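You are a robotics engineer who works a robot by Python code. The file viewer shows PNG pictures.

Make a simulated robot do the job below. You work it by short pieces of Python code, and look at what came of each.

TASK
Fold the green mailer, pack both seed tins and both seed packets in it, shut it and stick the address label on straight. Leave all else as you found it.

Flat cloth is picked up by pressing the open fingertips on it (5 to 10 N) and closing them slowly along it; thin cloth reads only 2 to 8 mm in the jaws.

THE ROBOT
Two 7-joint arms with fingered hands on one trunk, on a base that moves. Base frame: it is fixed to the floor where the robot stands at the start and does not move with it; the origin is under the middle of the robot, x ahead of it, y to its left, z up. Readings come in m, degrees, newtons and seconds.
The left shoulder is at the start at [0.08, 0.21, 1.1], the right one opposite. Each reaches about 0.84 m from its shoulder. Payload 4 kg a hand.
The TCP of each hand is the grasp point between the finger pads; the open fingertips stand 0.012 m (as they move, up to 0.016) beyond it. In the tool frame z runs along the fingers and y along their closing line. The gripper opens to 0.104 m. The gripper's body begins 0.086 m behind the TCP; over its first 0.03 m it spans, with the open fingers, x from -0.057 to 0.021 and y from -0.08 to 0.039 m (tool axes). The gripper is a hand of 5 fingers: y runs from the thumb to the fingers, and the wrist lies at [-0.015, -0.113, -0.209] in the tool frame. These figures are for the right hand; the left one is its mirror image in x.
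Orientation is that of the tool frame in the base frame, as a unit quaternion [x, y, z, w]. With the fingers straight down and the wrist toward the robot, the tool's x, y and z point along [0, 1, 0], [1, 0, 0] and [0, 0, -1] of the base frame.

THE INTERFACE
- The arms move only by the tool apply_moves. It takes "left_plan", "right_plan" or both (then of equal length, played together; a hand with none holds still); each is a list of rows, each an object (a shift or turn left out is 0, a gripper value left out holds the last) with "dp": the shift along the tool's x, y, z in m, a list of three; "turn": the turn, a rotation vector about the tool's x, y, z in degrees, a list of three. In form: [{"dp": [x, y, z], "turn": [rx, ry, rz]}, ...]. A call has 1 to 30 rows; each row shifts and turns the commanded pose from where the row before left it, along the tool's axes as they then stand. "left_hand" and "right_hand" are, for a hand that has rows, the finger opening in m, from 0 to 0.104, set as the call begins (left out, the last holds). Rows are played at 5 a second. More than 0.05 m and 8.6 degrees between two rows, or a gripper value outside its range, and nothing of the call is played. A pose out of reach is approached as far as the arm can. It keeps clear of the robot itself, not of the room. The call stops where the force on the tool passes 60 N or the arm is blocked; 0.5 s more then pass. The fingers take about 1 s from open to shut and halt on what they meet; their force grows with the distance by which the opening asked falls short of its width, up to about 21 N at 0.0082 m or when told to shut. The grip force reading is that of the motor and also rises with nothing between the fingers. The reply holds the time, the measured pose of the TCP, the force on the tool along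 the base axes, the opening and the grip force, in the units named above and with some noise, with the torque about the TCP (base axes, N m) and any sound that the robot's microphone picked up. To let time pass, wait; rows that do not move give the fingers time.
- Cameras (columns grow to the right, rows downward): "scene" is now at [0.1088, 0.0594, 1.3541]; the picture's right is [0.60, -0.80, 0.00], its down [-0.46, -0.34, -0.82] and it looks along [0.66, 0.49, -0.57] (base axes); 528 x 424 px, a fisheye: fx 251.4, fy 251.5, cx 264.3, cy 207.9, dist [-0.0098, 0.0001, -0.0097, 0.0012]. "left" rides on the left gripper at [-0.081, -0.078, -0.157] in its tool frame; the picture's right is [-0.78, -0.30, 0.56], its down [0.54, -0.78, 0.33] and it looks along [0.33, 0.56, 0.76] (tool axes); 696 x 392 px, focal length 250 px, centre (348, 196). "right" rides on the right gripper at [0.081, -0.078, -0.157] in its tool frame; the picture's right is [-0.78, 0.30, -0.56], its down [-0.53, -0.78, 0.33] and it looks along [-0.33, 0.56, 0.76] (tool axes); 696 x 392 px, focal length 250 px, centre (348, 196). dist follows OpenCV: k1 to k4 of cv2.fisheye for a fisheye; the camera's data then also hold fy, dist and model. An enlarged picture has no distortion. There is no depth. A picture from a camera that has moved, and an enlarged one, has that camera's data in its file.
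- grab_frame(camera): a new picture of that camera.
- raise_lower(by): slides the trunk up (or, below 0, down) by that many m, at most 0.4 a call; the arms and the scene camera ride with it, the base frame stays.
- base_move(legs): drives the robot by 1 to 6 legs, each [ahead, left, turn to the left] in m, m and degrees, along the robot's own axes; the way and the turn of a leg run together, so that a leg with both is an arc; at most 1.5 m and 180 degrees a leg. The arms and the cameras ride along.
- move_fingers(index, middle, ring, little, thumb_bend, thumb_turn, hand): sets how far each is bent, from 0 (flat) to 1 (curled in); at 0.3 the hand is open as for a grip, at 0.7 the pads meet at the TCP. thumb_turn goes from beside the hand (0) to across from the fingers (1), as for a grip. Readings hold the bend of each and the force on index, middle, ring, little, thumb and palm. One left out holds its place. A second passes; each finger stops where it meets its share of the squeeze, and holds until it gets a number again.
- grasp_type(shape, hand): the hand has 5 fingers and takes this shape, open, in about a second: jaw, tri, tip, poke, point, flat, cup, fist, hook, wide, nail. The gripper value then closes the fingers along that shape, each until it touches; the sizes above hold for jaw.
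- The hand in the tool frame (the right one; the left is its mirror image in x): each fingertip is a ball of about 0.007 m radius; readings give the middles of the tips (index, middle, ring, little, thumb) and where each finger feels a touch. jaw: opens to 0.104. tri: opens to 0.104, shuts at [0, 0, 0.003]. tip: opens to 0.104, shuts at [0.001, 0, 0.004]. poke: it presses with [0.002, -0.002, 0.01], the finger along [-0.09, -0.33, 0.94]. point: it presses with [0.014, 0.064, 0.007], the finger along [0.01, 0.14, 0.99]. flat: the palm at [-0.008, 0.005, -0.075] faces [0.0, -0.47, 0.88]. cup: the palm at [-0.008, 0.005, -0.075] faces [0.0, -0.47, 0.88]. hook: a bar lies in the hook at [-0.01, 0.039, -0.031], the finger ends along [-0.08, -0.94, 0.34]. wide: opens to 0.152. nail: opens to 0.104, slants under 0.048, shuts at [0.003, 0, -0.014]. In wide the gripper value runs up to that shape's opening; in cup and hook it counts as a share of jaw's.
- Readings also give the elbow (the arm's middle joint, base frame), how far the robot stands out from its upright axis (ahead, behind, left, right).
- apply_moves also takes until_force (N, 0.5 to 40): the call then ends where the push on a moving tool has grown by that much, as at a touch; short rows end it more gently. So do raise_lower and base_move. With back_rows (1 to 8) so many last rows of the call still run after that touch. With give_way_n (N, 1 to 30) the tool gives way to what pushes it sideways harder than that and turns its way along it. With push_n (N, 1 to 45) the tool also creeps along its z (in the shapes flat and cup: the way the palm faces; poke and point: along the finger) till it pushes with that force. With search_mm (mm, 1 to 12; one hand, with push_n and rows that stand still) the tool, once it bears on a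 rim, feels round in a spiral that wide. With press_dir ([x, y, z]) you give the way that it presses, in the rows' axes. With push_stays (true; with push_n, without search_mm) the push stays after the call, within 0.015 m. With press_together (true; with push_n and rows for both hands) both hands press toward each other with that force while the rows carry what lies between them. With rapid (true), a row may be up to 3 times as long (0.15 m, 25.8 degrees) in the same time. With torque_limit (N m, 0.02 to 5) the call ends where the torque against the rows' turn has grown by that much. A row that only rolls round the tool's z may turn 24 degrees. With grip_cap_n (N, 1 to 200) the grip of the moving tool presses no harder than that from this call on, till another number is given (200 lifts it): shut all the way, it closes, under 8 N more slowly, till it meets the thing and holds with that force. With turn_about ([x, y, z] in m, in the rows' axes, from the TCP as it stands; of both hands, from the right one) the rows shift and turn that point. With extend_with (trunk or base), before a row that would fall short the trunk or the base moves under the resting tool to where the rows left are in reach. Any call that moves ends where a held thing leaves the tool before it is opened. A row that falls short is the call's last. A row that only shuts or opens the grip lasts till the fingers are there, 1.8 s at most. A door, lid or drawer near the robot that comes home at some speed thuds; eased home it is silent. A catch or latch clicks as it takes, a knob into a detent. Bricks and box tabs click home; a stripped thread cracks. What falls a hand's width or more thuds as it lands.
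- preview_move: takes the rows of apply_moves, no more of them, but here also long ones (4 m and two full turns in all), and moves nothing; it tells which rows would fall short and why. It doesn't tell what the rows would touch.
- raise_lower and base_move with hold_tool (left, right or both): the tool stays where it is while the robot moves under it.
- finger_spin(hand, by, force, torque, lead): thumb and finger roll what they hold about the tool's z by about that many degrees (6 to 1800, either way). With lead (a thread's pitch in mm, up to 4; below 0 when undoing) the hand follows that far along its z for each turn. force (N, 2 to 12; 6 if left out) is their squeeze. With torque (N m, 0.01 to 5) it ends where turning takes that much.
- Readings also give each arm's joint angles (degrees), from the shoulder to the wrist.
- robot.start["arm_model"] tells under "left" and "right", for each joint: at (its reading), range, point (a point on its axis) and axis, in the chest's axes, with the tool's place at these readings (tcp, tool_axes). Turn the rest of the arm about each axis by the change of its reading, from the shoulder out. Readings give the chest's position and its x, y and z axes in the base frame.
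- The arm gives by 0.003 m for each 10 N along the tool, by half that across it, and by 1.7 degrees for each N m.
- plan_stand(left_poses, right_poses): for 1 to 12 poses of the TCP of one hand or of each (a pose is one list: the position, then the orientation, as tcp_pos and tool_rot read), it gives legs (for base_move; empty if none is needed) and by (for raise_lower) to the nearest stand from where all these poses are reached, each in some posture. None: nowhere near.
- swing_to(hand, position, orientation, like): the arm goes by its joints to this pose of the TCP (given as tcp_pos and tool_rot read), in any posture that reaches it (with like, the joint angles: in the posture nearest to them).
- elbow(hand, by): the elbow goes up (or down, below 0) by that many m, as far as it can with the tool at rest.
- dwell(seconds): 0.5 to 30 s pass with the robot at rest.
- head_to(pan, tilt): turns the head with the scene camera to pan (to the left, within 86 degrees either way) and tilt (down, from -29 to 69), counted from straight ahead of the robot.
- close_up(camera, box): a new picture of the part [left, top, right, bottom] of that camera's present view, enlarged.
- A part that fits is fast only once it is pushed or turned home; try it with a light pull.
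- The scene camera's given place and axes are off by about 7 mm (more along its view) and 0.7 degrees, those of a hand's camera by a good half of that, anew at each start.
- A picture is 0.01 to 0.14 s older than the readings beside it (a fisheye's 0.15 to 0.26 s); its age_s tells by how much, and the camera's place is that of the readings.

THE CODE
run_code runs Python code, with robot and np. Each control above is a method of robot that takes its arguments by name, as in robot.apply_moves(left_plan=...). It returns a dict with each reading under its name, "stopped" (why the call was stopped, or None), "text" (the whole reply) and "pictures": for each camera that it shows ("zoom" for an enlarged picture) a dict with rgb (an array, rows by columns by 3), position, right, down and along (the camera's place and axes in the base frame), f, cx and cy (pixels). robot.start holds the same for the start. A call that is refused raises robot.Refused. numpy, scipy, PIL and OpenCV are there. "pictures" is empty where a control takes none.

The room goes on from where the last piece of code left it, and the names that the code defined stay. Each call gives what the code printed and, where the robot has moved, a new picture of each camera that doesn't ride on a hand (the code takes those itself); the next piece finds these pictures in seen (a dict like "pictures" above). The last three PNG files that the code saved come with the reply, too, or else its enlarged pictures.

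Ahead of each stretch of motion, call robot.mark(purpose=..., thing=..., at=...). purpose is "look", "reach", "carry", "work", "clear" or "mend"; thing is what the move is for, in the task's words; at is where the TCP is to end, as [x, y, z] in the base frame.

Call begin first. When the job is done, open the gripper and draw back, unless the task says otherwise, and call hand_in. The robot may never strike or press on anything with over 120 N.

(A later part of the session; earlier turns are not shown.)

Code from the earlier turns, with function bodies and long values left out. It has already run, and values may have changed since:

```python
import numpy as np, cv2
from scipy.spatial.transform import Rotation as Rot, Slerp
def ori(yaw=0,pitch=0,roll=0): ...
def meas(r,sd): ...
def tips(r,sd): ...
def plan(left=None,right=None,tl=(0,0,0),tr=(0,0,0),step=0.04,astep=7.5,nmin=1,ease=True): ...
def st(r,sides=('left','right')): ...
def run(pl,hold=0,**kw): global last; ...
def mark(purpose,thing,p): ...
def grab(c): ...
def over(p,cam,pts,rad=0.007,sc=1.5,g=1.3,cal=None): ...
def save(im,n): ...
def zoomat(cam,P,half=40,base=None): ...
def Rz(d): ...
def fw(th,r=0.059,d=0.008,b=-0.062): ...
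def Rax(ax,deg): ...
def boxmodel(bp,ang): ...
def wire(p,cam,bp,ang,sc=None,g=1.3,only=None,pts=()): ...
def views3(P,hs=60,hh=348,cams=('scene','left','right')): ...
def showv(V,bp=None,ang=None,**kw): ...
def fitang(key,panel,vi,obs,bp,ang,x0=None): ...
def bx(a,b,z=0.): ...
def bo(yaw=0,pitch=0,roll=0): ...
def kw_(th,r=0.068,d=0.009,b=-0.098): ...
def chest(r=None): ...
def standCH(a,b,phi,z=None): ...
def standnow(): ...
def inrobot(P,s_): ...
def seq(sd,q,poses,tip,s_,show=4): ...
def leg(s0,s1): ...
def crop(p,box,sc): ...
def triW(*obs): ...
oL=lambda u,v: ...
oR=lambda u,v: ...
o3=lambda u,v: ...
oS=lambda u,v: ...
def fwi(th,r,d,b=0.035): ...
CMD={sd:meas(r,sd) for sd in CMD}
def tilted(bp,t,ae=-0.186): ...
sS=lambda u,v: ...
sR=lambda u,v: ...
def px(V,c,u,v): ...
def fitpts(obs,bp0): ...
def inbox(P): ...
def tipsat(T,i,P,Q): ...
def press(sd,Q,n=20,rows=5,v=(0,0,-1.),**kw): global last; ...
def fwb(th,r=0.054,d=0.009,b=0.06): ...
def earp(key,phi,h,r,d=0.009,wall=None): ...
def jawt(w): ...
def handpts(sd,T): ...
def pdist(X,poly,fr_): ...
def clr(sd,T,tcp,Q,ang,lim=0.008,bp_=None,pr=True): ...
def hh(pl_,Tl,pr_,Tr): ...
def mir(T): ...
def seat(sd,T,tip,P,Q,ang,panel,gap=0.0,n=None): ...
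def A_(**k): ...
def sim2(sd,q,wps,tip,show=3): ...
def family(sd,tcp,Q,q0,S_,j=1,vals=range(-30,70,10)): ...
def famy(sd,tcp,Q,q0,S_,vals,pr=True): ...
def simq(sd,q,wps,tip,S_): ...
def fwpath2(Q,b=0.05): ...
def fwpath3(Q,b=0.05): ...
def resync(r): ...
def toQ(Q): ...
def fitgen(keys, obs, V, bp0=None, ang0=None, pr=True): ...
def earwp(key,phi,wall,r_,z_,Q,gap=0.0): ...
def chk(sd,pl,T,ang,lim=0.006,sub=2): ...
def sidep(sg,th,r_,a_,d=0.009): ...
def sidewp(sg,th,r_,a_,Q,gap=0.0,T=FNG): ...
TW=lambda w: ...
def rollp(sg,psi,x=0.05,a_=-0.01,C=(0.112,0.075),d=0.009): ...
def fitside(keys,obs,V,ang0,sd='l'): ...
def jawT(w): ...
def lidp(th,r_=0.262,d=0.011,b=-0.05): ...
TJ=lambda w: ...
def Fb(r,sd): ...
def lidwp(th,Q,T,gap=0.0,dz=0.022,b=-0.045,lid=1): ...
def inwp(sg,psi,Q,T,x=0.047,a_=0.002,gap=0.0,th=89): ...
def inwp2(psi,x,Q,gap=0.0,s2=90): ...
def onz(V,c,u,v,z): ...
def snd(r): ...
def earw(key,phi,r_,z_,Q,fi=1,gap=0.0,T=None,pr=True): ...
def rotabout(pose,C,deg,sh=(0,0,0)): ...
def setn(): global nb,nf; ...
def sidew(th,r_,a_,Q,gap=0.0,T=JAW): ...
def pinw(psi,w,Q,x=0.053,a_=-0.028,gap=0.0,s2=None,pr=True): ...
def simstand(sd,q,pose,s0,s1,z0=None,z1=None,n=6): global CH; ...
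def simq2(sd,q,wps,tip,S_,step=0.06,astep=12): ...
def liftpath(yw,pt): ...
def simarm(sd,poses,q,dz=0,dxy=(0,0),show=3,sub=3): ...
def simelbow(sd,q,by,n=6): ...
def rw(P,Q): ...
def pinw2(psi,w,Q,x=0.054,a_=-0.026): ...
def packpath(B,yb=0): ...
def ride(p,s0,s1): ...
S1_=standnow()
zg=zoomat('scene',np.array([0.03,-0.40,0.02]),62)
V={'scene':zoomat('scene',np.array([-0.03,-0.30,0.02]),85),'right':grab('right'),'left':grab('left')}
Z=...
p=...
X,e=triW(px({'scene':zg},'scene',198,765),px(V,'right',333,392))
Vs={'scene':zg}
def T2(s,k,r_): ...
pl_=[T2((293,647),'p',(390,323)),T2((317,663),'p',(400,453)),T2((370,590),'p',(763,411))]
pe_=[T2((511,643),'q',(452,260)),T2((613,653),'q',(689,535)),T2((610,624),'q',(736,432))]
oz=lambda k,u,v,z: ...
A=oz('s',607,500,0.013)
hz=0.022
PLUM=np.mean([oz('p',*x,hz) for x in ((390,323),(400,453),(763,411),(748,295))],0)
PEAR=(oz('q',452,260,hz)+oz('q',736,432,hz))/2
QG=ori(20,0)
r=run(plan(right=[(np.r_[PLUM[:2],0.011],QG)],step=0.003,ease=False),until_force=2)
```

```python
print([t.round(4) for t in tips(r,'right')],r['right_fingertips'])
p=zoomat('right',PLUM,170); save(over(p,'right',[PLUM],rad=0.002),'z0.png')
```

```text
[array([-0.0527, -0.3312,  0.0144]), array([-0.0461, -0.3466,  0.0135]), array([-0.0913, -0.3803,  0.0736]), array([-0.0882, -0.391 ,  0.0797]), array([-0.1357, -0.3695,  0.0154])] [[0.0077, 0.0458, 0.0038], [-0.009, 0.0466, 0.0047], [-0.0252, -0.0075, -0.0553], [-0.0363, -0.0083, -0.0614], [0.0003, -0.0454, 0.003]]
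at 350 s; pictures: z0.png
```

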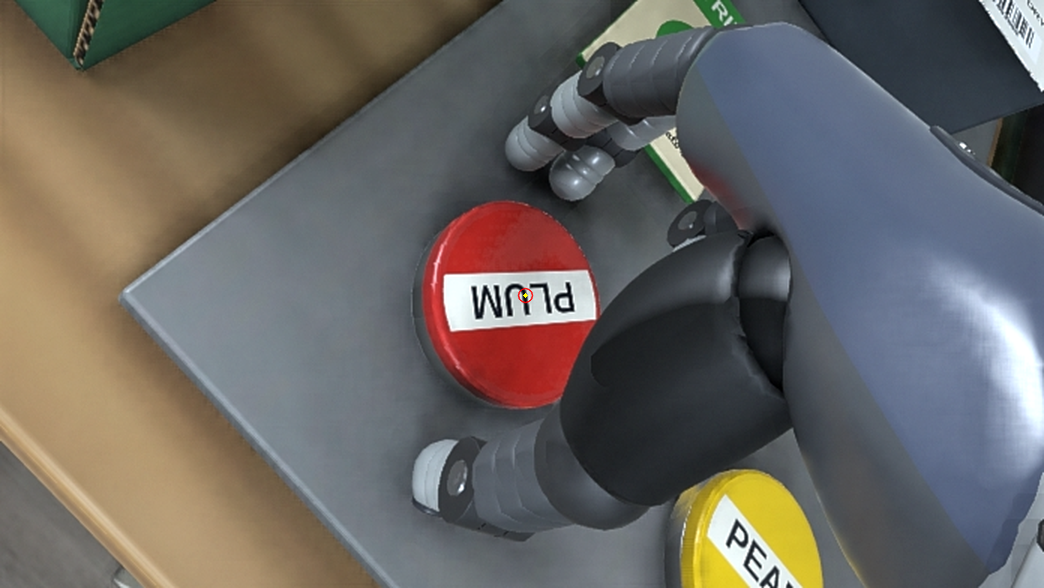

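```python
obs=[(('front',1,2),'scene',60,446),(('front',1),'scene',333,473),(('base',0,3),'scene',100,484),(('base',0),'scene',327,509),(('lid',1),'scene',337,113),(('front',1),'right',327,262),(('base',0),'right',320,304),(('front',1,2),'right',95,5),(('front',2),'left',584,75),(('base',3),'left',610,145),(('wr',4),'scene',351,211)]
bp,ANG=fitgen(['a','b','yaw','k','f','wr'],obs,V); setn()
r=robot.apply_moves(right_plan=[{'dp':[0,0,-0.001]}],right_hand=0.0,grip_cap_n=8); last=r; resync(r); st(r,['right']); print(r['right_gripper_force'],r['right_fingertips'])
TT=np.array(r['right_fingertips']); ZG=CMD['right'][0][2]
def carry(g,bb,zz,aa=-0.002,Q=None,Qg=None):
    Q=bo(6,2) if Q is None else Q; Qg=CMD['right'][1] if Qg is None else Qg
    Qm=Slerp([0,1],Rot.from_matrix([Qg,Q]))
    return [(g+np.array([-0.004,0.004,0.05]),Qm(0.15).as_matrix()),(bx(-0.056,-0.15,0.112),Qm(0.7).as_matrix()),(bx(-0.045,min(bb,0.0)-0.025,0.112),Q),(bx(aa-0.004,bb,0.088),Q),(bx(aa,bb,0.05),Q),(bx(aa,bb,zz),Q)]
wp=carry(CMD['right'][0],0.032,ZG-0.0028)
pl=plan(right=wp,step=0.035); chk('right',pl,TT,ANG,0.02); print(simq('right',np.array(last['right_joint angles']),wp,np.zeros(3),S1_)[1])
print(clr('right',np.array([[0.0077,0.0458,0.0038],[-0.009,0.0466,0.0047],[-0.0252,-0.0075,-0.0553],[-0.0363,-0.0083,-0.0614],[0.0003,-0.0454,0.003]]),*wp[-1],ANG,0.03))
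```

```text
{'a': -54.3, 'b': -126.4, 'yaw': 0.6, 'k': 85.9, 'f': 84.2, 'wr': 83.1} res [0.6, 0.2, 0.7, 0.5, 1.7, 1.3, 0.9, 0.0, 1.2, 1.3, 0.1]
t 350.9 stopped: None
  right p [-0.0918 -0.3528  0.0189] err [0. 0. 0.] 0.0deg F [ 0.2 -0.6 -0.3] w 0.0649 ff [0.0, 0.0, 0.1, 0.1, 0.0, 0.0] q [75.2, 53.8, -121.7, 101.7, 19.7, -42.7, 44.2] elb [-0.37 -0.64  0.31]
  + right joints allow a turn about the tool's z of [110.0, -30.0]
0.1 [[0.0082, 0.0403, 0.0035], [-0.0089, 0.0401, 0.004], [-0.0252, -0.0075, -0.0553], [-0.0363, -0.0083, -0.0614], [0.0001, -0.0402, 0.0035]]
right 13 rows {'bench': ('t8', 3, 'row13'), 'front': ('t4', 15, 'row13'), 'base': ('t8', 1, 'row13')}
ey0.25 err0.000 q4min72 marg27 q[  4.  42. -82.  72.   4. -70.  78.]
{'base': ('t8', 1), 'front': ('t5', 12), 'back': ('m7', 22), 'bench': ('t8', 4)}
at 351 s; pictures: scene
```

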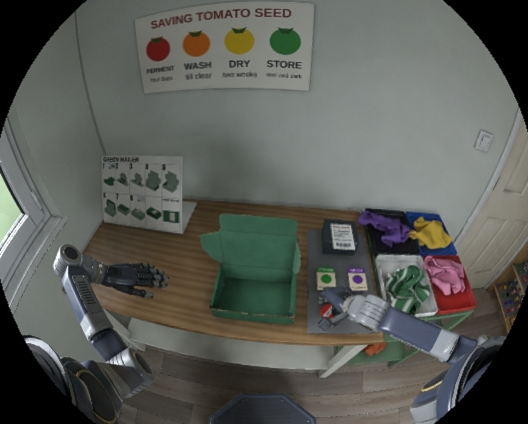

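```python
r=robot.apply_moves(right_plan=[{}],right_hand=0.0); last=r; st(r,['right']); print(r['right_gripper_force'],r['right_fingertips'])
TT=np.array(r['right_fingertips'])
if 0.045<r['right_width']<0.058 and r['right_gripper_force']>3:
    wp=carry(CMD['right'][0],0.032,ZG-0.0025,aa=0.002,Q=bo(6,0))
    mark('carry','plum seed tin',wp[-1][0])
    r=run(plan(right=wp[:5]+[(wp[5][0]+np.array([0,0,0.005]),wp[5][1])],step=0.033)); print(r['right_gripper_force'])
    if not r['stopped']: r=run(plan(right=[(wp[5][0]+np.array([0,0,-0.002]),wp[5][1])],step=0.003,ease=False),until_force=1.5)
V={'scene':zoomat('scene',bx(0,-0.03,0.04),70),'right':grab('right')}; showv(V)
```

```text
t 352.1 stopped: None
  right p [-0.0919 -0.3528  0.0189] err [-0.1  0.   0. ] 0.0deg F [0.3 0.6 0.5] w 0.0469 ff [2.9, 3.5, 0.0, 0.0, 6.5, 0.0] q [75.3, 53.8, -121.7, 101.7, 19.7, -42.7, 44.2] elb [-0.37 -0.64  0.31]
  + left_mean force [0.03, -0.11, -0.32]
  + right_mean force [-0.25, -0.17, -0.02]
  + right_touch [[0.0069, 0.0257, 0.0045], [-0.0065, 0.0261, 0.0035], None, None, [0.0015, -0.0262, 0.0026]]
  + right joints allow a turn about the tool's z of [110.0, -30.0]
8.3 [[0.009, 0.0299, 0.0035], [-0.0087, 0.0304, 0.0034], [-0.0249, -0.0077, -0.0581], [-0.0358, -0.0087, -0.0646], [-0.0001, -0.0319, 0.0034]]
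t 355.4 stopped: None
  right p [-0.0511 -0.0937  0.021 ] err [ 1.6  0.6 -0.4] 0.3deg F [-0.7  0.8 -0.2] w 0.0462 ff [3.6, 3.9, 0.0, 0.0, 7.3, 0.0] q [4.5, 44.1, -82.7, 72.7, 7.6, -70.5, 76.2] elb [-0.24 -0.42  0.25]
  + right_touch [[0.0071, 0.025, 0.0039], [-0.0082, 0.026, 0.0041], None, None, [0.0002, -0.0267, 0.0021]]
  + right joints allow a turn about the tool's z of [80.0, -60.0]
8.1
t 356.5 stopped: None
  right p [-0.0519 -0.094   0.0149] err [0.7 0.4 0.5] 0.3deg F [ 0.5 -0.2  0.4] w 0.0462 ff [3.7, 3.9, 0.1, 0.0, 7.4, 0.0] q [4.2, 43.5, -82.8, 71.8, 7.1, -69.7, 76.5] elb [-0.24 -0.41  0.25]
  + right_touch [[0.007, 0.0248, 0.0035], [-0.0079, 0.0262, 0.0043], None, None, [0.0018, -0.0278, 0.0033]]
  + right joints allow a turn about the tool's z of [80.0, -60.0]
at 356 s; pictures: scene, z0.png, z1.png
```

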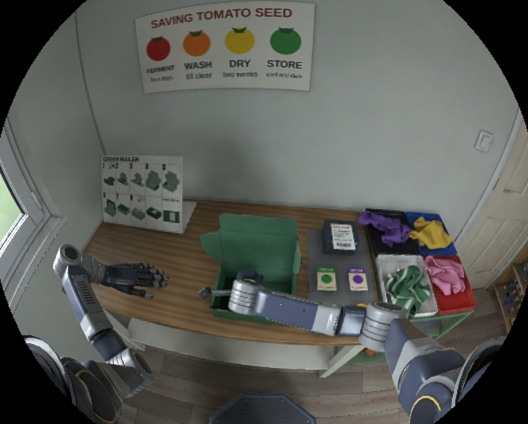

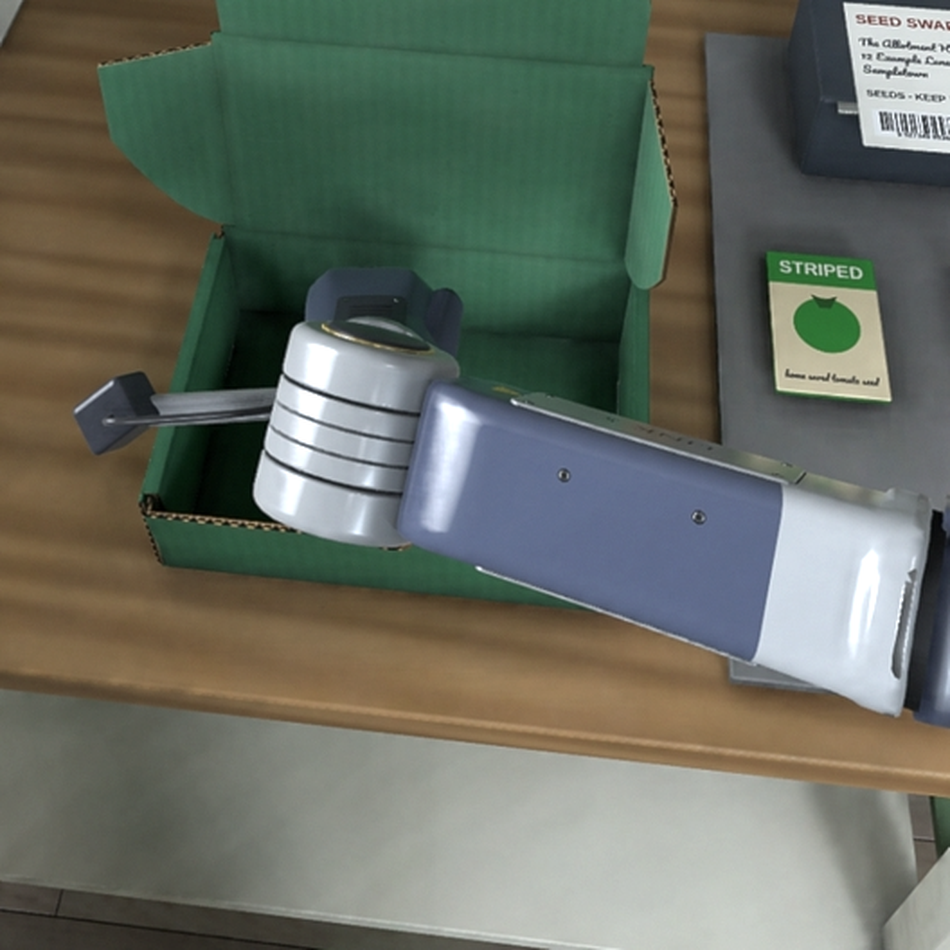

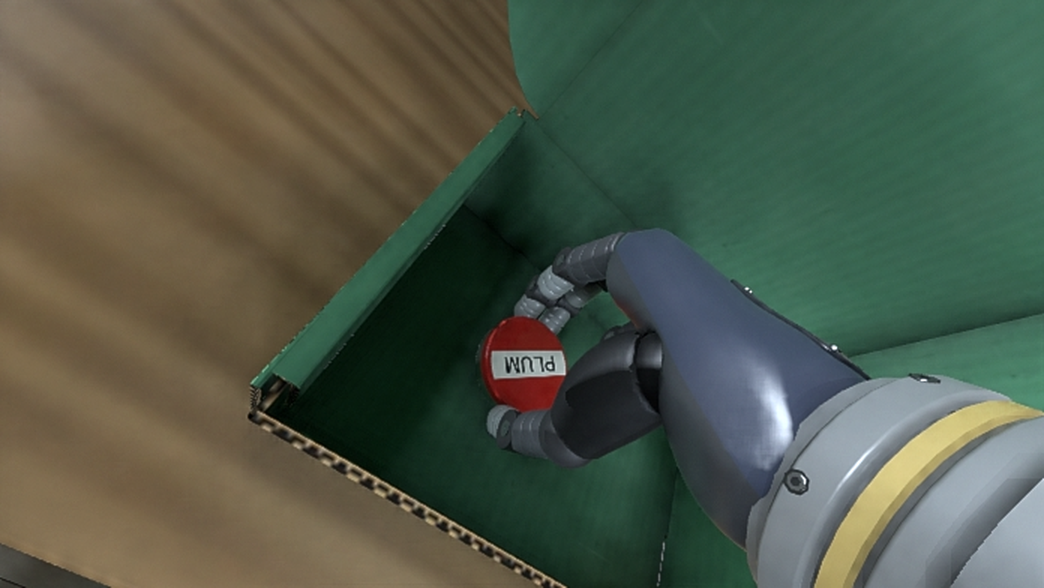

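```python
mark('clear','plum seed tin',bx(-0.01,0.03,0.09))
r=robot.apply_moves(right_plan=[{'dp':[0,0,0.001]}],right_hand=0.068); last=r; print(r['stopped'],r['right_width'],r['right_contact_force']); CMD['right']=(CMD['right'][0]+np.array([0,0,-0.001]),CMD['right'][1])
QG=ori(16,0); G2=np.r_[PEAR[:2]+np.array([0.0005,0]),0.019]
wp=[(bx(0.002,0.032,0.045),bo(6,0)),(bx(-0.006,0.028,0.088),bo(6,0)),(bx(-0.045,-0.035,0.108),bo(7,0)),(bx(-0.056,-0.16,0.106),bo(10,0)),(G2+np.array([-0.004,0.03,0.06]),QG),(G2+np.array([0,0,0.028]),QG),(G2,QG)]
pl=plan(right=wp,step=0.038); chk('right',pl,np.array([[0.0077,0.0458,0.0038],[-0.009,0.0466,0.0047],[-0.0252,-0.0075,-0.0553],[-0.0363,-0.0083,-0.0614],[0.0003,-0.0454,0.003]]),ANG,0.012)
mark('reach','pear seed tin',G2)
if r['right_width']>0.055: r=run(pl,right_hand=0.074)
V={'scene':zoomat('scene',bx(0,-0.1,0.04),85),'right':zoomat('right',PEAR,170)}; showv(V)
```

```text
None 0.0692 [-0.2, -0.1, 0.4]
right 15 rows {'base': ('m7', 8, 'row1'), 'bench': ('m7', 7, 'row15')}
t 361.6 stopped: None
  right p [-0.0875 -0.4614  0.021 ] err [ 0.3 -1.6  2. ] 0.4deg F [ 0.2 -0.5  1.3] w 0.0753 ff [0.0, 0.1, 0.1, 0.0, 0.0, 0.0] q [87.4, 62.0, -122.9, 97.7, 35.1, -31.2, 30.4] elb [-0.42 -0.67  0.34]
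  + right joints allow a turn about the tool's z of [120.0, -20.0]
at 362 s; pictures: scene, z0.png, z1.png
```

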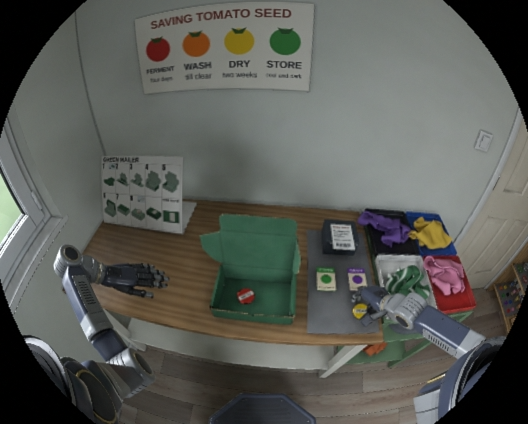

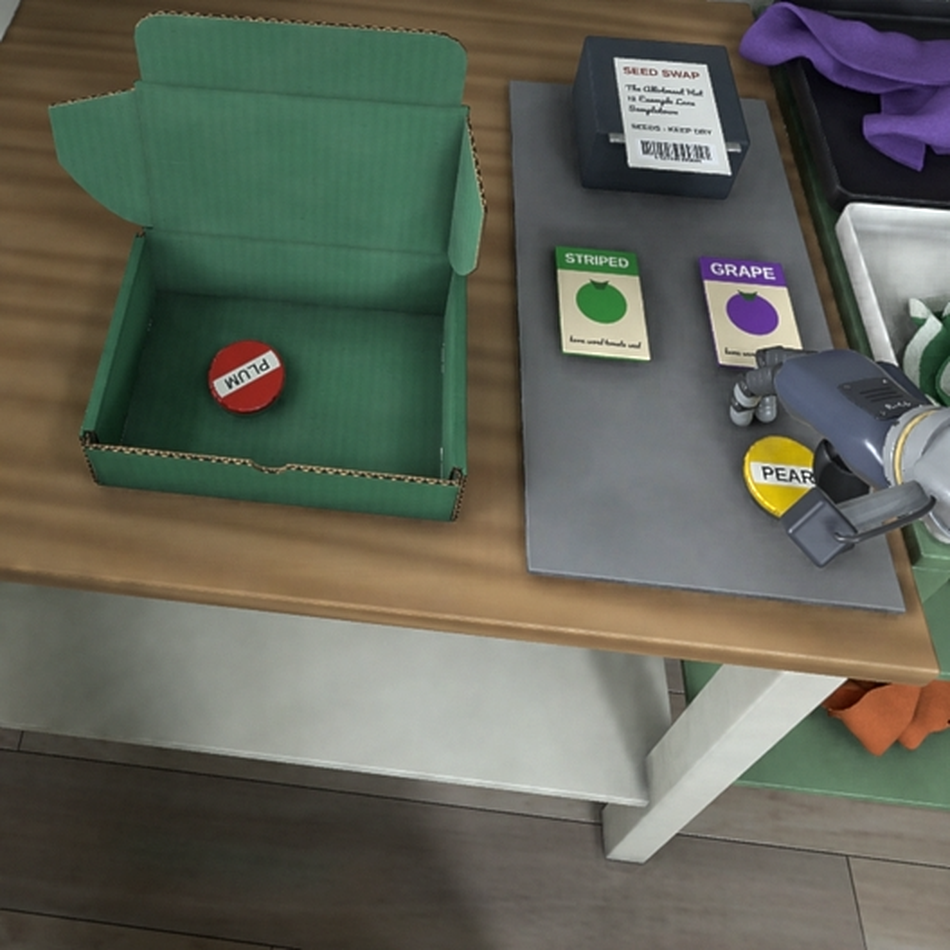

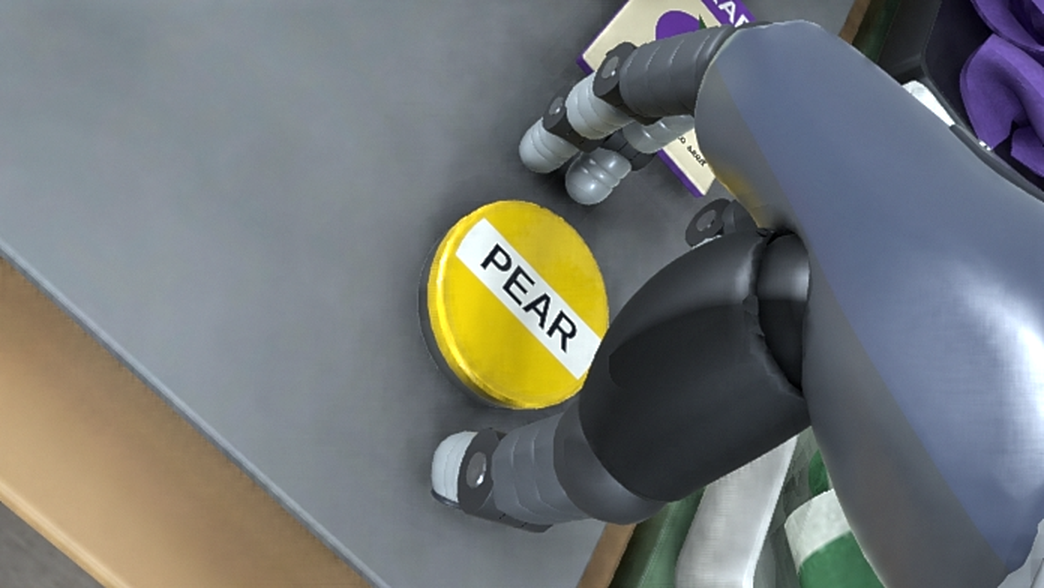

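```python
Vpk=V
r=robot.apply_moves(right_plan=[{}],right_hand=0.0,grip_cap_n=8); last=r; st(r,['right']); print(r['right_gripper_force'])
ZG=meas(r,'right')[0][2]
if 0.043<r['right_width']<0.058 and r['right_gripper_force']>3:
    Q=bo(6,0); g=CMD['right'][0]; Qm=Slerp([0,1],Rot.from_matrix([CMD['right'][1],Q]))
    wp=[(g+np.array([-0.003,0.012,0.045]),Qm(0.15).as_matrix()),(bx(-0.054,-0.22,0.104),Qm(0.6).as_matrix()),(bx(-0.055,-0.12,0.11),Qm(0.85).as_matrix()),(bx(-0.04,-0.045,0.108),Q),(bx(-0.003,-0.029,0.085),Q),(bx(0.002,-0.028,0.05),Q),(bx(0.002,-0.028,ZG+0.0005),Q)]
    pl=plan(right=wp,step=0.035); chk('right',pl,TT,ANG,0.015)
    mark('carry','pear seed tin',wp[-1][0])
    r=run(pl); print(r['right_gripper_force'])
    if not r['stopped']: r=run(plan(right=[(bx(0.002,-0.028,ZG-0.007),Q)],step=0.003,ease=False),until_force=1.5)
V={'scene':zoomat('scene',np.array([0.06,-0.40,0.02]),50),'right':grab('right')}; showv(V)
```

```text
t 363.3 stopped: None
  right p [-0.0873 -0.4612  0.0213] err [ 0.4 -1.4  2.3] 0.4deg F [-0.4 -0.   0.3] w 0.0475 ff [1.6, 1.4, 0.0, 0.0, 2.9, 0.0] q [87.4, 62.0, -122.9, 97.8, 35.0, -31.3, 30.5] elb [-0.42 -0.67  0.34]
  + left_mean force [-0.08, -0.01, -0.02]
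  + right_mean force [0.0, -0.02, 0.14]
  + right_touch [[0.0083, 0.0228, 0.0038], [-0.0073, 0.0228, 0.0039], None, None, [-0.0005, -0.029, 0.0053]]
  + right joints allow a turn about the tool's z of [120.0, -20.0]
7.4
right 14 rows {'base': ('t8', 8, 'row14'), 'bench': ('t8', 10, 'row14')}
t 367.3 stopped: None
  right p [-0.0512 -0.155   0.0225] err [ 0.7 -0.6  0.7] 0.2deg F [-0.5  0.2 -0.5] w 0.0449 ff [3.9, 4.1, 0.0, 0.1, 7.6, 0.1] q [20.8, 38.9, -87.5, 82.0, 4.3, -69.2, 69.2] elb [-0.27 -0.47  0.24]
  + right_touch [[0.0084, 0.023, 0.0036], [-0.007, 0.023, 0.0039], None, None, [0.0008, -0.0288, 0.0037]]
  + right joints allow a turn about the tool's z of [120.0, -60.0]
7.9
t 368.8 stopped: stopped in row 3 (right hand): the force on the tool changed by as much as was asked; the commanded pose now lies on the row's line, as far along as the tool got
  right p [-0.0515 -0.1573  0.0176] err [0. 0. 0.] 0.2deg F [0.5 0.1 0.1] w 0.0449 ff [4.0, 4.1, 0.0, 0.0, 7.9, 0.0] q [20.7, 38.5, -87.6, 81.0, 3.9, -68.3, 69.3] elb [-0.27 -0.46  0.24]
  + right_touch [[0.0079, 0.0228, 0.0035], [-0.0073, 0.0242, 0.0039], None, None, [-0.0004, -0.0294, 0.0043]]
  + right joints allow a turn about the tool's z of [110.0, -60.0]
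  + stopped in row 3 (right hand) the force on the tool changed by as much as was asked; the commanded pose now lies on the row's line, as far along as the tool got
at 369 s; pictures: scene, z0.png, z1.png
```

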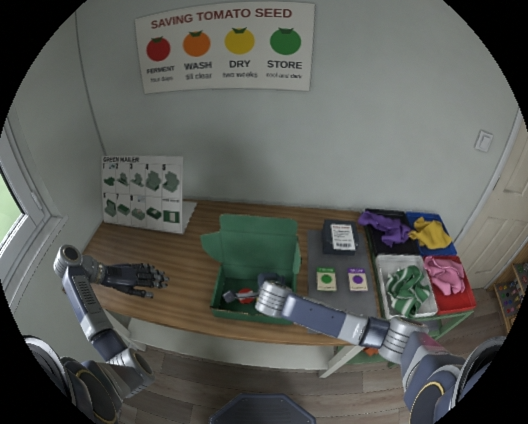

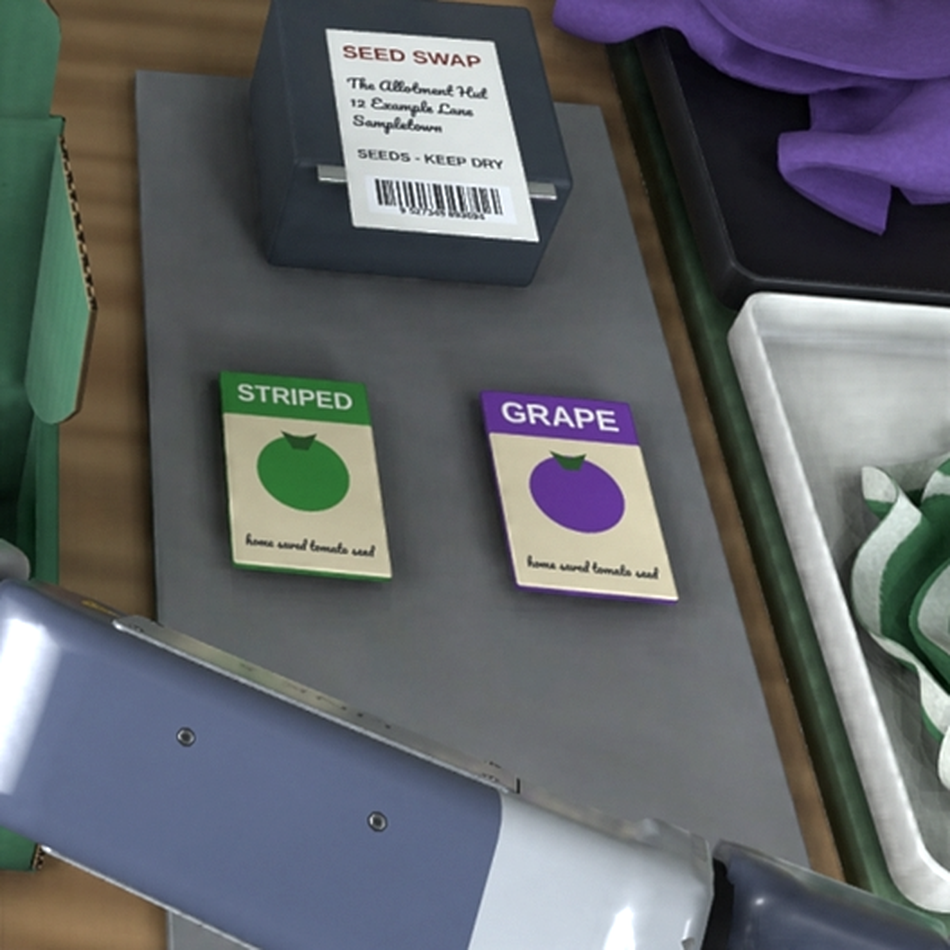

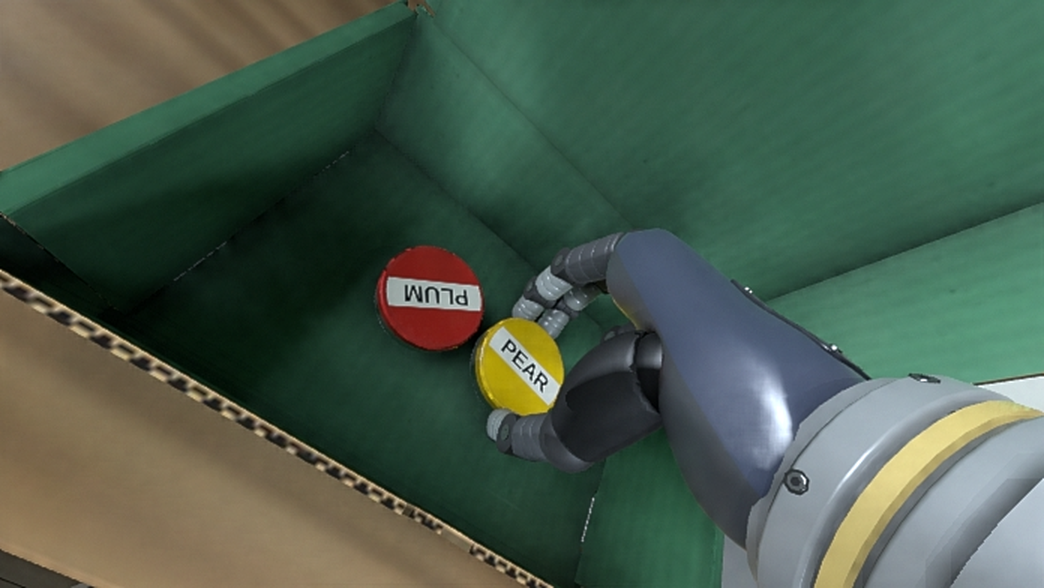

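```python
SP=np.array([onz(V,'scene',*x,0.011) for x in ((221,371),(365,382),(392,577),(234,564))]); GP=np.array([onz(V,'scene',*x,0.011) for x in ((482,392),(632,403),(678,599),(519,587))])
LB=np.array([onz(V,'scene',*x,0.082) for x in ((326,29),(495,42),(539,241),(353,226))])
def rect(C): 
    u=(C[0]+C[1]-C[2]-C[3])/2; v=(C[0]+C[3]-C[1]-C[2])/2; return C.mean(0).round(4),np.degrees(np.arctan2(u[1],u[0])).round(1),np.degrees(np.arctan2(-v[0],v[1])).round(1),np.linalg.norm(u).round(4),np.linalg.norm(v).round(4)
print(SP.round(4),rect(SP)); print(GP.round(4),rect(GP)); print(LB.round(4),rect(LB)); Vlab=V
TRI=np.array([[0.0085,0.050,0.0035],[-0.009,0.051,0.0045],[-0.0252,-0.0075,-0.0553],[-0.0363,-0.0083,-0.0614],[0.0003,-0.050,0.003]])
c=SP.mean(0)+np.array([-0.004,0,0]); QS_=ori(90,0)
wp=[(bx(0.002,-0.028,0.045),bo(6,0)),(bx(-0.008,-0.03,0.088),bo(8,0)),(bx(-0.05,-0.075,0.11),bo(18,0)),(bx(-0.05,-0.17,0.11),bo(50,0)),(np.r_[c[:2]+[-0.03,0.005],0.085],ori(82,0)),(np.r_[c[:2],0.045],QS_)]
pl=plan(right=wp,step=0.038); chk('right',pl,TRI,ANG,0.015); print(simq('right',np.array(last['right_joint angles']),wp+[(np.r_[c[:2],0.018],QS_)],np.zeros(3),S1_)[1])
H=handpts('right',TRI); X=np.r_[c[:2],0.045]+H[0]@QS_.T; print('max a',(X[:,0]+H[1]).max(),H[2][int(np.argmax(X[:,0]+H[1]))])
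```

```text
[[ 0.0833 -0.3203  0.011 ]
 [ 0.0843 -0.3822  0.011 ]
 [-0.007  -0.3822  0.011 ]
 [-0.0079 -0.3199  0.011 ]] (array([ 0.0382, -0.3511,  0.011 ]), np.float64(-0.1), np.float64(0.9), np.float64(0.0913), np.float64(0.0621))
[[ 0.0846 -0.432   0.011 ]
 [ 0.0859 -0.4954  0.011 ]
 [-0.0045 -0.4937  0.011 ]
 [-0.006  -0.4319  0.011 ]] (array([ 0.04  , -0.4633,  0.011 ]), np.float64(-0.6), np.float64(1.2), np.float64(0.0905), np.float64(0.0627))
[[ 0.2272 -0.3664  0.082 ]
 [ 0.2274 -0.4434  0.082 ]
 [ 0.1118 -0.4424  0.082 ]
 [ 0.1114 -0.3659  0.082 ]] (array([ 0.1695, -0.4045,  0.082 ]), np.float64(-0.4), np.float64(0.2), np.float64(0.1157), np.float64(0.0767))
right 15 rows {'base': ('m7', 13, 'row1'), 'back': ('m7', 14, 'row1'), 'front': ('t8', 14, 'row3')}
ey0.30 err0.000 q4min39 marg35 q[ 35.  62. -90.  39. 111. -65. -93.]
max a 0.09218731257078513 wrist
at 369 s; pictures: none, as the robot has not moved
```

```python
mark('clear','pear seed tin',bx(-0.01,-0.03,0.09))
r=robot.apply_moves(right_plan=[{}],right_hand=0.068); last=r; print(r['stopped'],r['right_width'])
c=np.array([0.037,-0.352]); QS_=ori(90,1)
wp=wp[:4]+[(np.r_[c+[-0.03,0.005],0.08],ori(83,1)),(np.r_[c+[-0.002,0],0.042],QS_),(np.r_[c,0.024],QS_)]
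mark('reach','striped seed packet',np.r_[c,0.017])
if r['right_width']>0.055:
    r=run(plan(right=wp[:2],step=0.03,ease=False) if False else plan(right=wp,step=0.038),right_hand=0.082)
print([t.round(4) for t in tips(r,'right')])
V={'scene':zoomat('scene',bx(0,-0.1,0.04),85),'right':zoomat('right',np.r_[c,0.01],170)}; showv(V)
```

```text
None 0.0674
t 374.2 stopped: None
  right p [ 0.0375 -0.3511  0.0218] err [ 0.5  0.9 -2.2] 0.3deg F [0.  0.1 0.5] w 0.0826 ff [0.0, 0.1, 0.1, 0.1, 0.0, 0.0] q [35.5, 61.8, -89.4, 38.7, 112.5, -65.4, -94.4] elb [-0.23 -0.55  0.33]
  + right joints allow a turn about the tool's z of [40.0, -30.0]
[array([ 0.0296, -0.3032,  0.0186]), array([ 0.0468, -0.3027,  0.0179]), array([ 0.0627, -0.3595,  0.0764]), array([ 0.0742, -0.3601,  0.0832]), array([ 0.0379, -0.3998,  0.0178])]
at 374 s; pictures: scene, z0.png, z1.png
```

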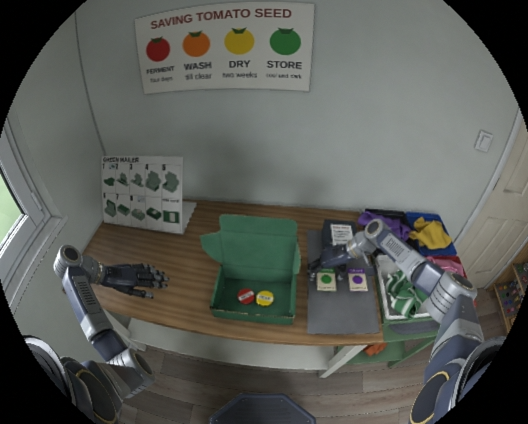

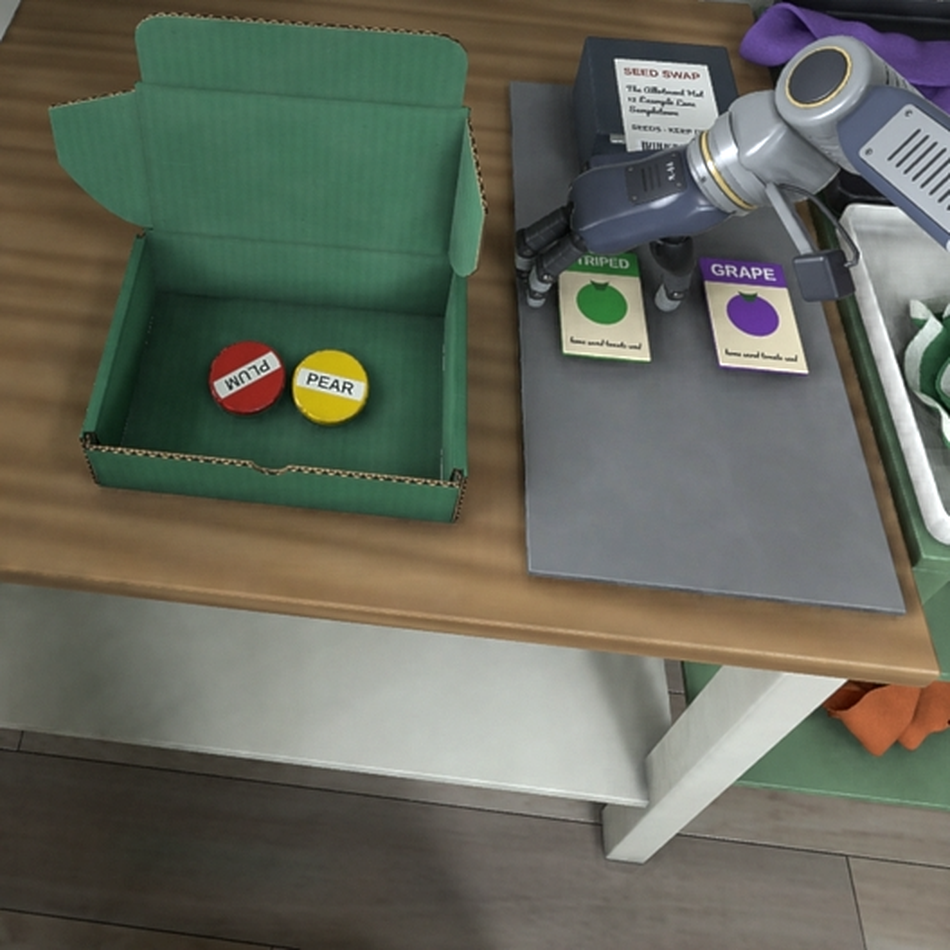

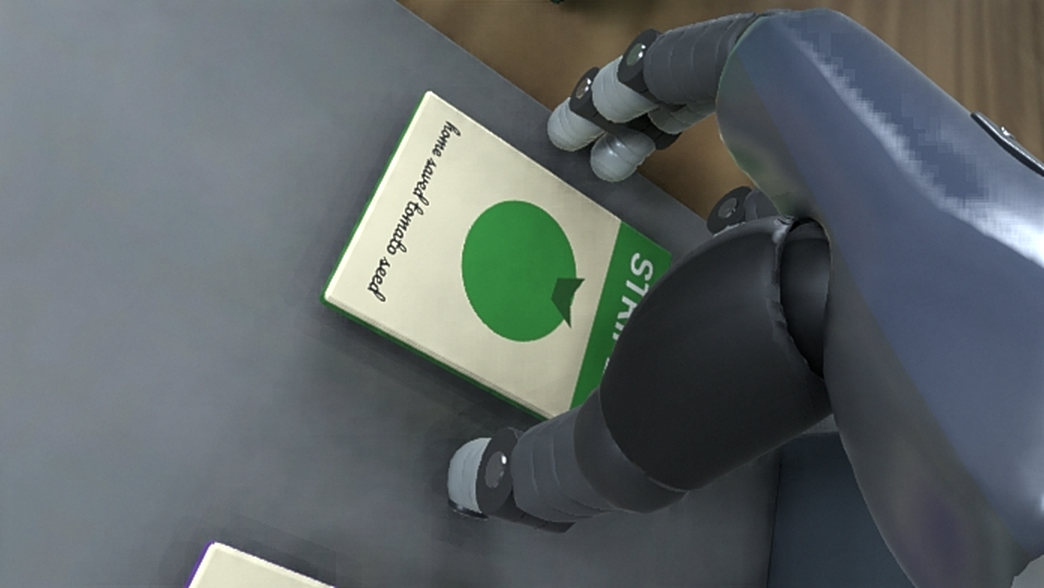

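```python
def pickflat(Q):
    global last
    r=robot.apply_moves(right_plan=[{}]*3,push_n=2); last=r; print(meas(r,'right')[0].round(4),r['right_contact_force'],r['right_finger forces'])
    r=robot.apply_moves(right_plan=[{}],right_hand=0.0,grip_cap_n=6,push_n=2); last=r; resync(r); st(r,['right']); print(r['right_gripper_force'],[t.round(4) for t in tips(r,'right')])
    CMD['right']=(CMD['right'][0],Q); return r
r=pickflat(QS_)
p=zoomat('right',np.r_[c,0.01],170); save(over(p,'right',[]),'z0.png')
```

```text
[ 0.0381 -0.3522  0.0213] [0.6, 0.2, 0.1] [0.0, 0.1, 0.0, 0.0, 0.0, 0.1]
t 377.0 stopped: None
  right p [ 0.0381 -0.352   0.021 ] err [0. 0. 0.] 0.0deg F [ 0.2 -1.1  2.2] w 0.0584 ff [2.4, 3.0, 0.1, 0.0, 5.8, 0.0] q [35.1, 61.6, -89.2, 38.0, 112.4, -65.4, -94.8] elb [-0.22 -0.54  0.33]
  + right_touch [[0.0087, 0.0298, 0.0039], [-0.0089, 0.0302, 0.0049], None, None, [-0.0004, -0.0312, 0.0043]]
  + right joints allow a turn about the tool's z of [40.0, -20.0]
6.1 [array([ 0.0306, -0.3157,  0.018 ]), array([ 0.0471, -0.316 ,  0.0181]), array([ 0.0628, -0.3609,  0.0822]), array([ 0.0725, -0.3609,  0.0881]), array([ 0.0379, -0.3901,  0.0173])]
at 377 s; pictures: scene, z0.png
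```

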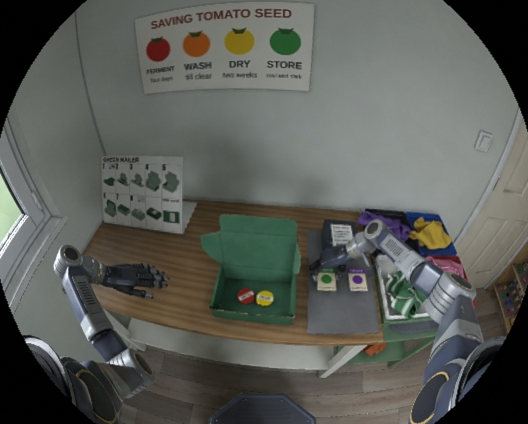

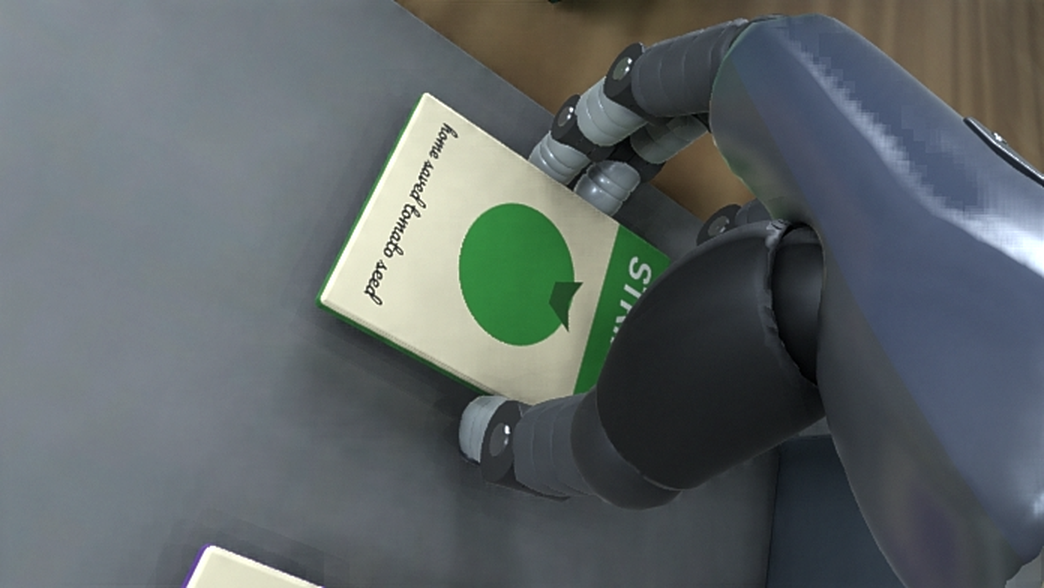

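```python
def carrypk(zz,Q=None):
    global last
    Q=bo(0,1); g=CMD['right'][0]
    wp=[(g+np.array([-0.004,0.001,0.03]),CMD['right'][1]),(np.array([-0.04,g[1]*0.55-0.325*0.45,0.088]),ori(74,1)),(bx(-0.056,-0.16,0.112),bo(42,1)),(bx(-0.05,-0.06,0.112),bo(14,1)),(bx(-0.008,-0.004,0.095),bo(1,1)),(bx(0.001,0.001,zz+0.03),Q),(bx(0.001,0.001,zz+0.005),Q)]
    pl=plan(right=wp,step=0.032,astep=7); chk('right',pl,TRI,ANG,0.012)
    r=run(pl); print(r['right_gripper_force'])
    if not r['stopped']: r=run(plan(right=[(bx(0.001,0.001,zz-0.005),Q)],step=0.003,ease=False),until_force=1.5)
    return r
ZG=CMD['right'][0][2]
mark('carry','striped seed packet',bx(0.001,0.001,ZG+0.0105))
r=carrypk(ZG+0.0105)
V={'right':grab('right'),'left':grab('left')}; showv(V)
```

```text
right 18 rows {}
t 381.1 stopped: None
  right p [-0.0546 -0.1243  0.0323] err [-1.3  1.1 -4.2] 0.2deg F [-0.1 -0.1  0.1] w 0.0576 ff [2.0, 3.0, 0.1, 0.0, 5.1, 0.1] q [8.8, 39.4, -80.0, 78.2, 1.9, -76.3, 76.5] elb [-0.25 -0.43  0.24]
  + right_touch [[0.0093, 0.0303, 0.0042], [-0.009, 0.0302, 0.0042], None, None, [-0.001, -0.0321, 0.0036]]
  + right joints allow a turn about the tool's z of [100.0, -160.0]
6.0
t 382.4 stopped: None
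  right p [-0.0548 -0.1231  0.0232] err [-1.5  2.3 -3.3] 0.3deg F [-0.1 -0.4 -0.2] w 0.0577 ff [2.3, 3.1, 0.1, 0.0, 5.5, 0.0] q [8.7, 38.8, -80.2, 76.6, 1.3, -74.6, 76.9] elb [-0.26 -0.43  0.24]
  + right_touch [[0.0094, 0.0298, 0.0042], [-0.0096, 0.03, 0.004], None, None, [-0.0009, -0.032, 0.0033]]
  + right joints allow a turn about the tool's z of [100.0, -150.0]
at 382 s; pictures: scene, z0.png, z1.png
```

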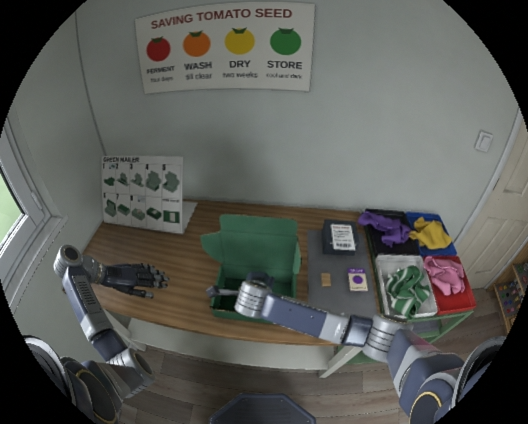

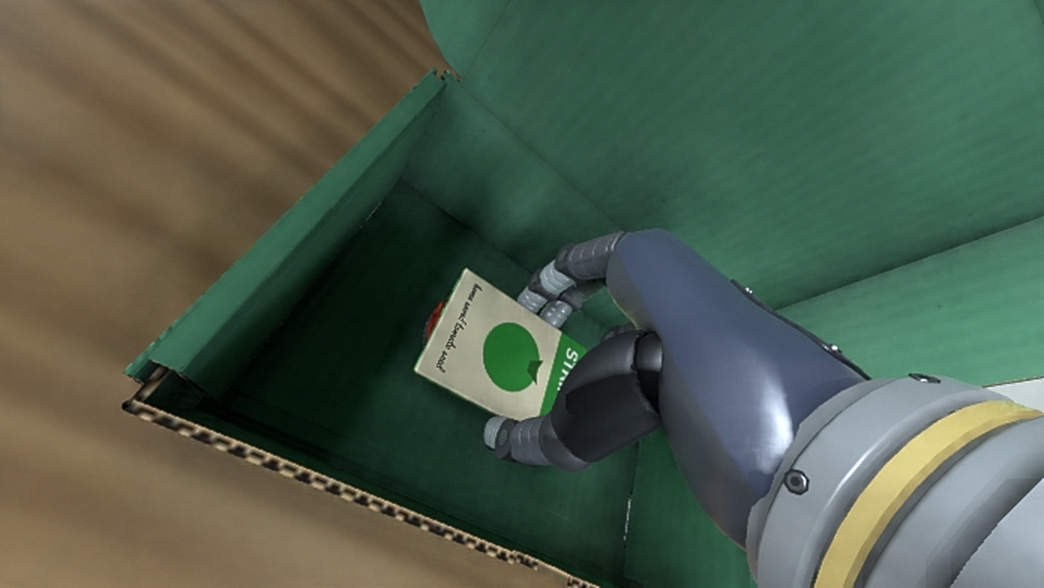

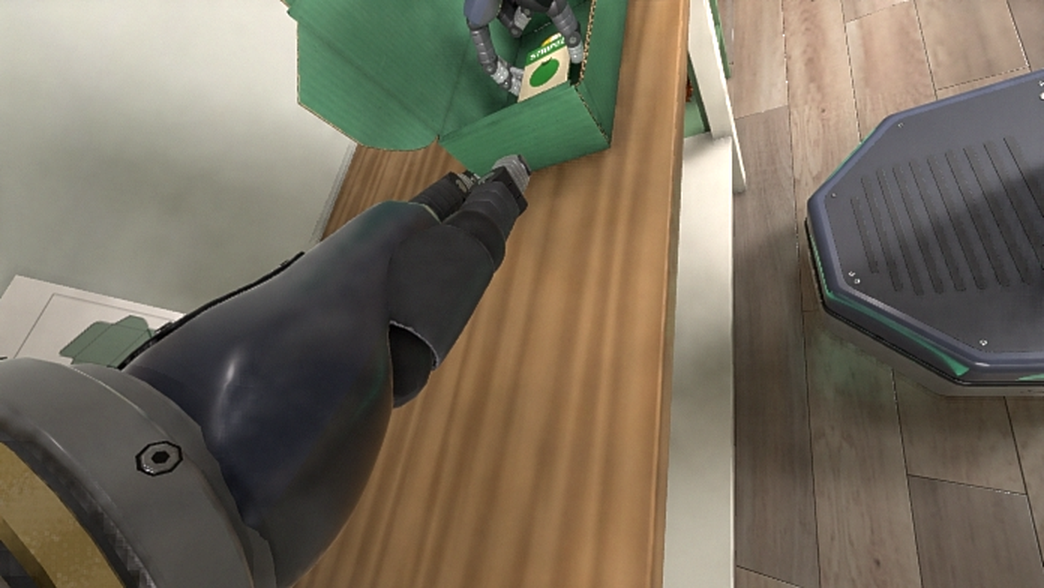

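```python
mark('clear','striped seed packet',bx(-0.01,0,0.09))
r=robot.apply_moves(right_plan=[{'dp':[0,0,0.001]}],right_hand=0.076); last=r; print(r['stopped'],r['right_width'],r['right_contact_force']); resync(r)
c=np.array([0.036,-0.4615])
wp=[(bx(0.001,0.001,0.05),bo(0,1)),(bx(-0.008,-0.003,0.09),bo(3,1)),(bx(-0.05,-0.06,0.11),bo(15,1)),(bx(-0.052,-0.17,0.11),bo(45,1)),(np.r_[c+[-0.045,0.04],0.085],ori(78,1)),(np.r_[c+[-0.004,0.001],0.044],QS_),(np.r_[c,0.022],QS_)]
pl=plan(right=wp,step=0.038); chk('right',pl,TRI,ANG,0.012); print(simq('right',np.array(last['right_joint angles']),wp,np.zeros(3),S1_)[1])
mark('reach','grape seed packet',np.r_[c,0.021])
if r['right_width']>0.066: r=run(pl,right_hand=0.081)
print([t.round(4) for t in tips(r,'right')])
V={'scene':zoomat('scene',bx(0,-0.1,0.04),85),'right':zoomat('right',np.r_[c,0.018],170)}; showv(V)
```

```text
None 0.0624 [0.0, 0.0, -1.2]
right 16 rows {'bench': ('t8', 10, 'row16')}
ey0.26 err0.000 q4min24 marg32 q[  39.   64.  -88.   24.  116.  -76. -110.]
[array([-0.0155, -0.1142,  0.0204]), array([-0.0151, -0.1324,  0.0197]), array([-0.0566, -0.1486,  0.0889]), array([-0.0595, -0.1611,  0.0942]), array([-0.0932, -0.1246,  0.0201])]
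at 383 s; pictures: scene, z0.png, z1.png
```

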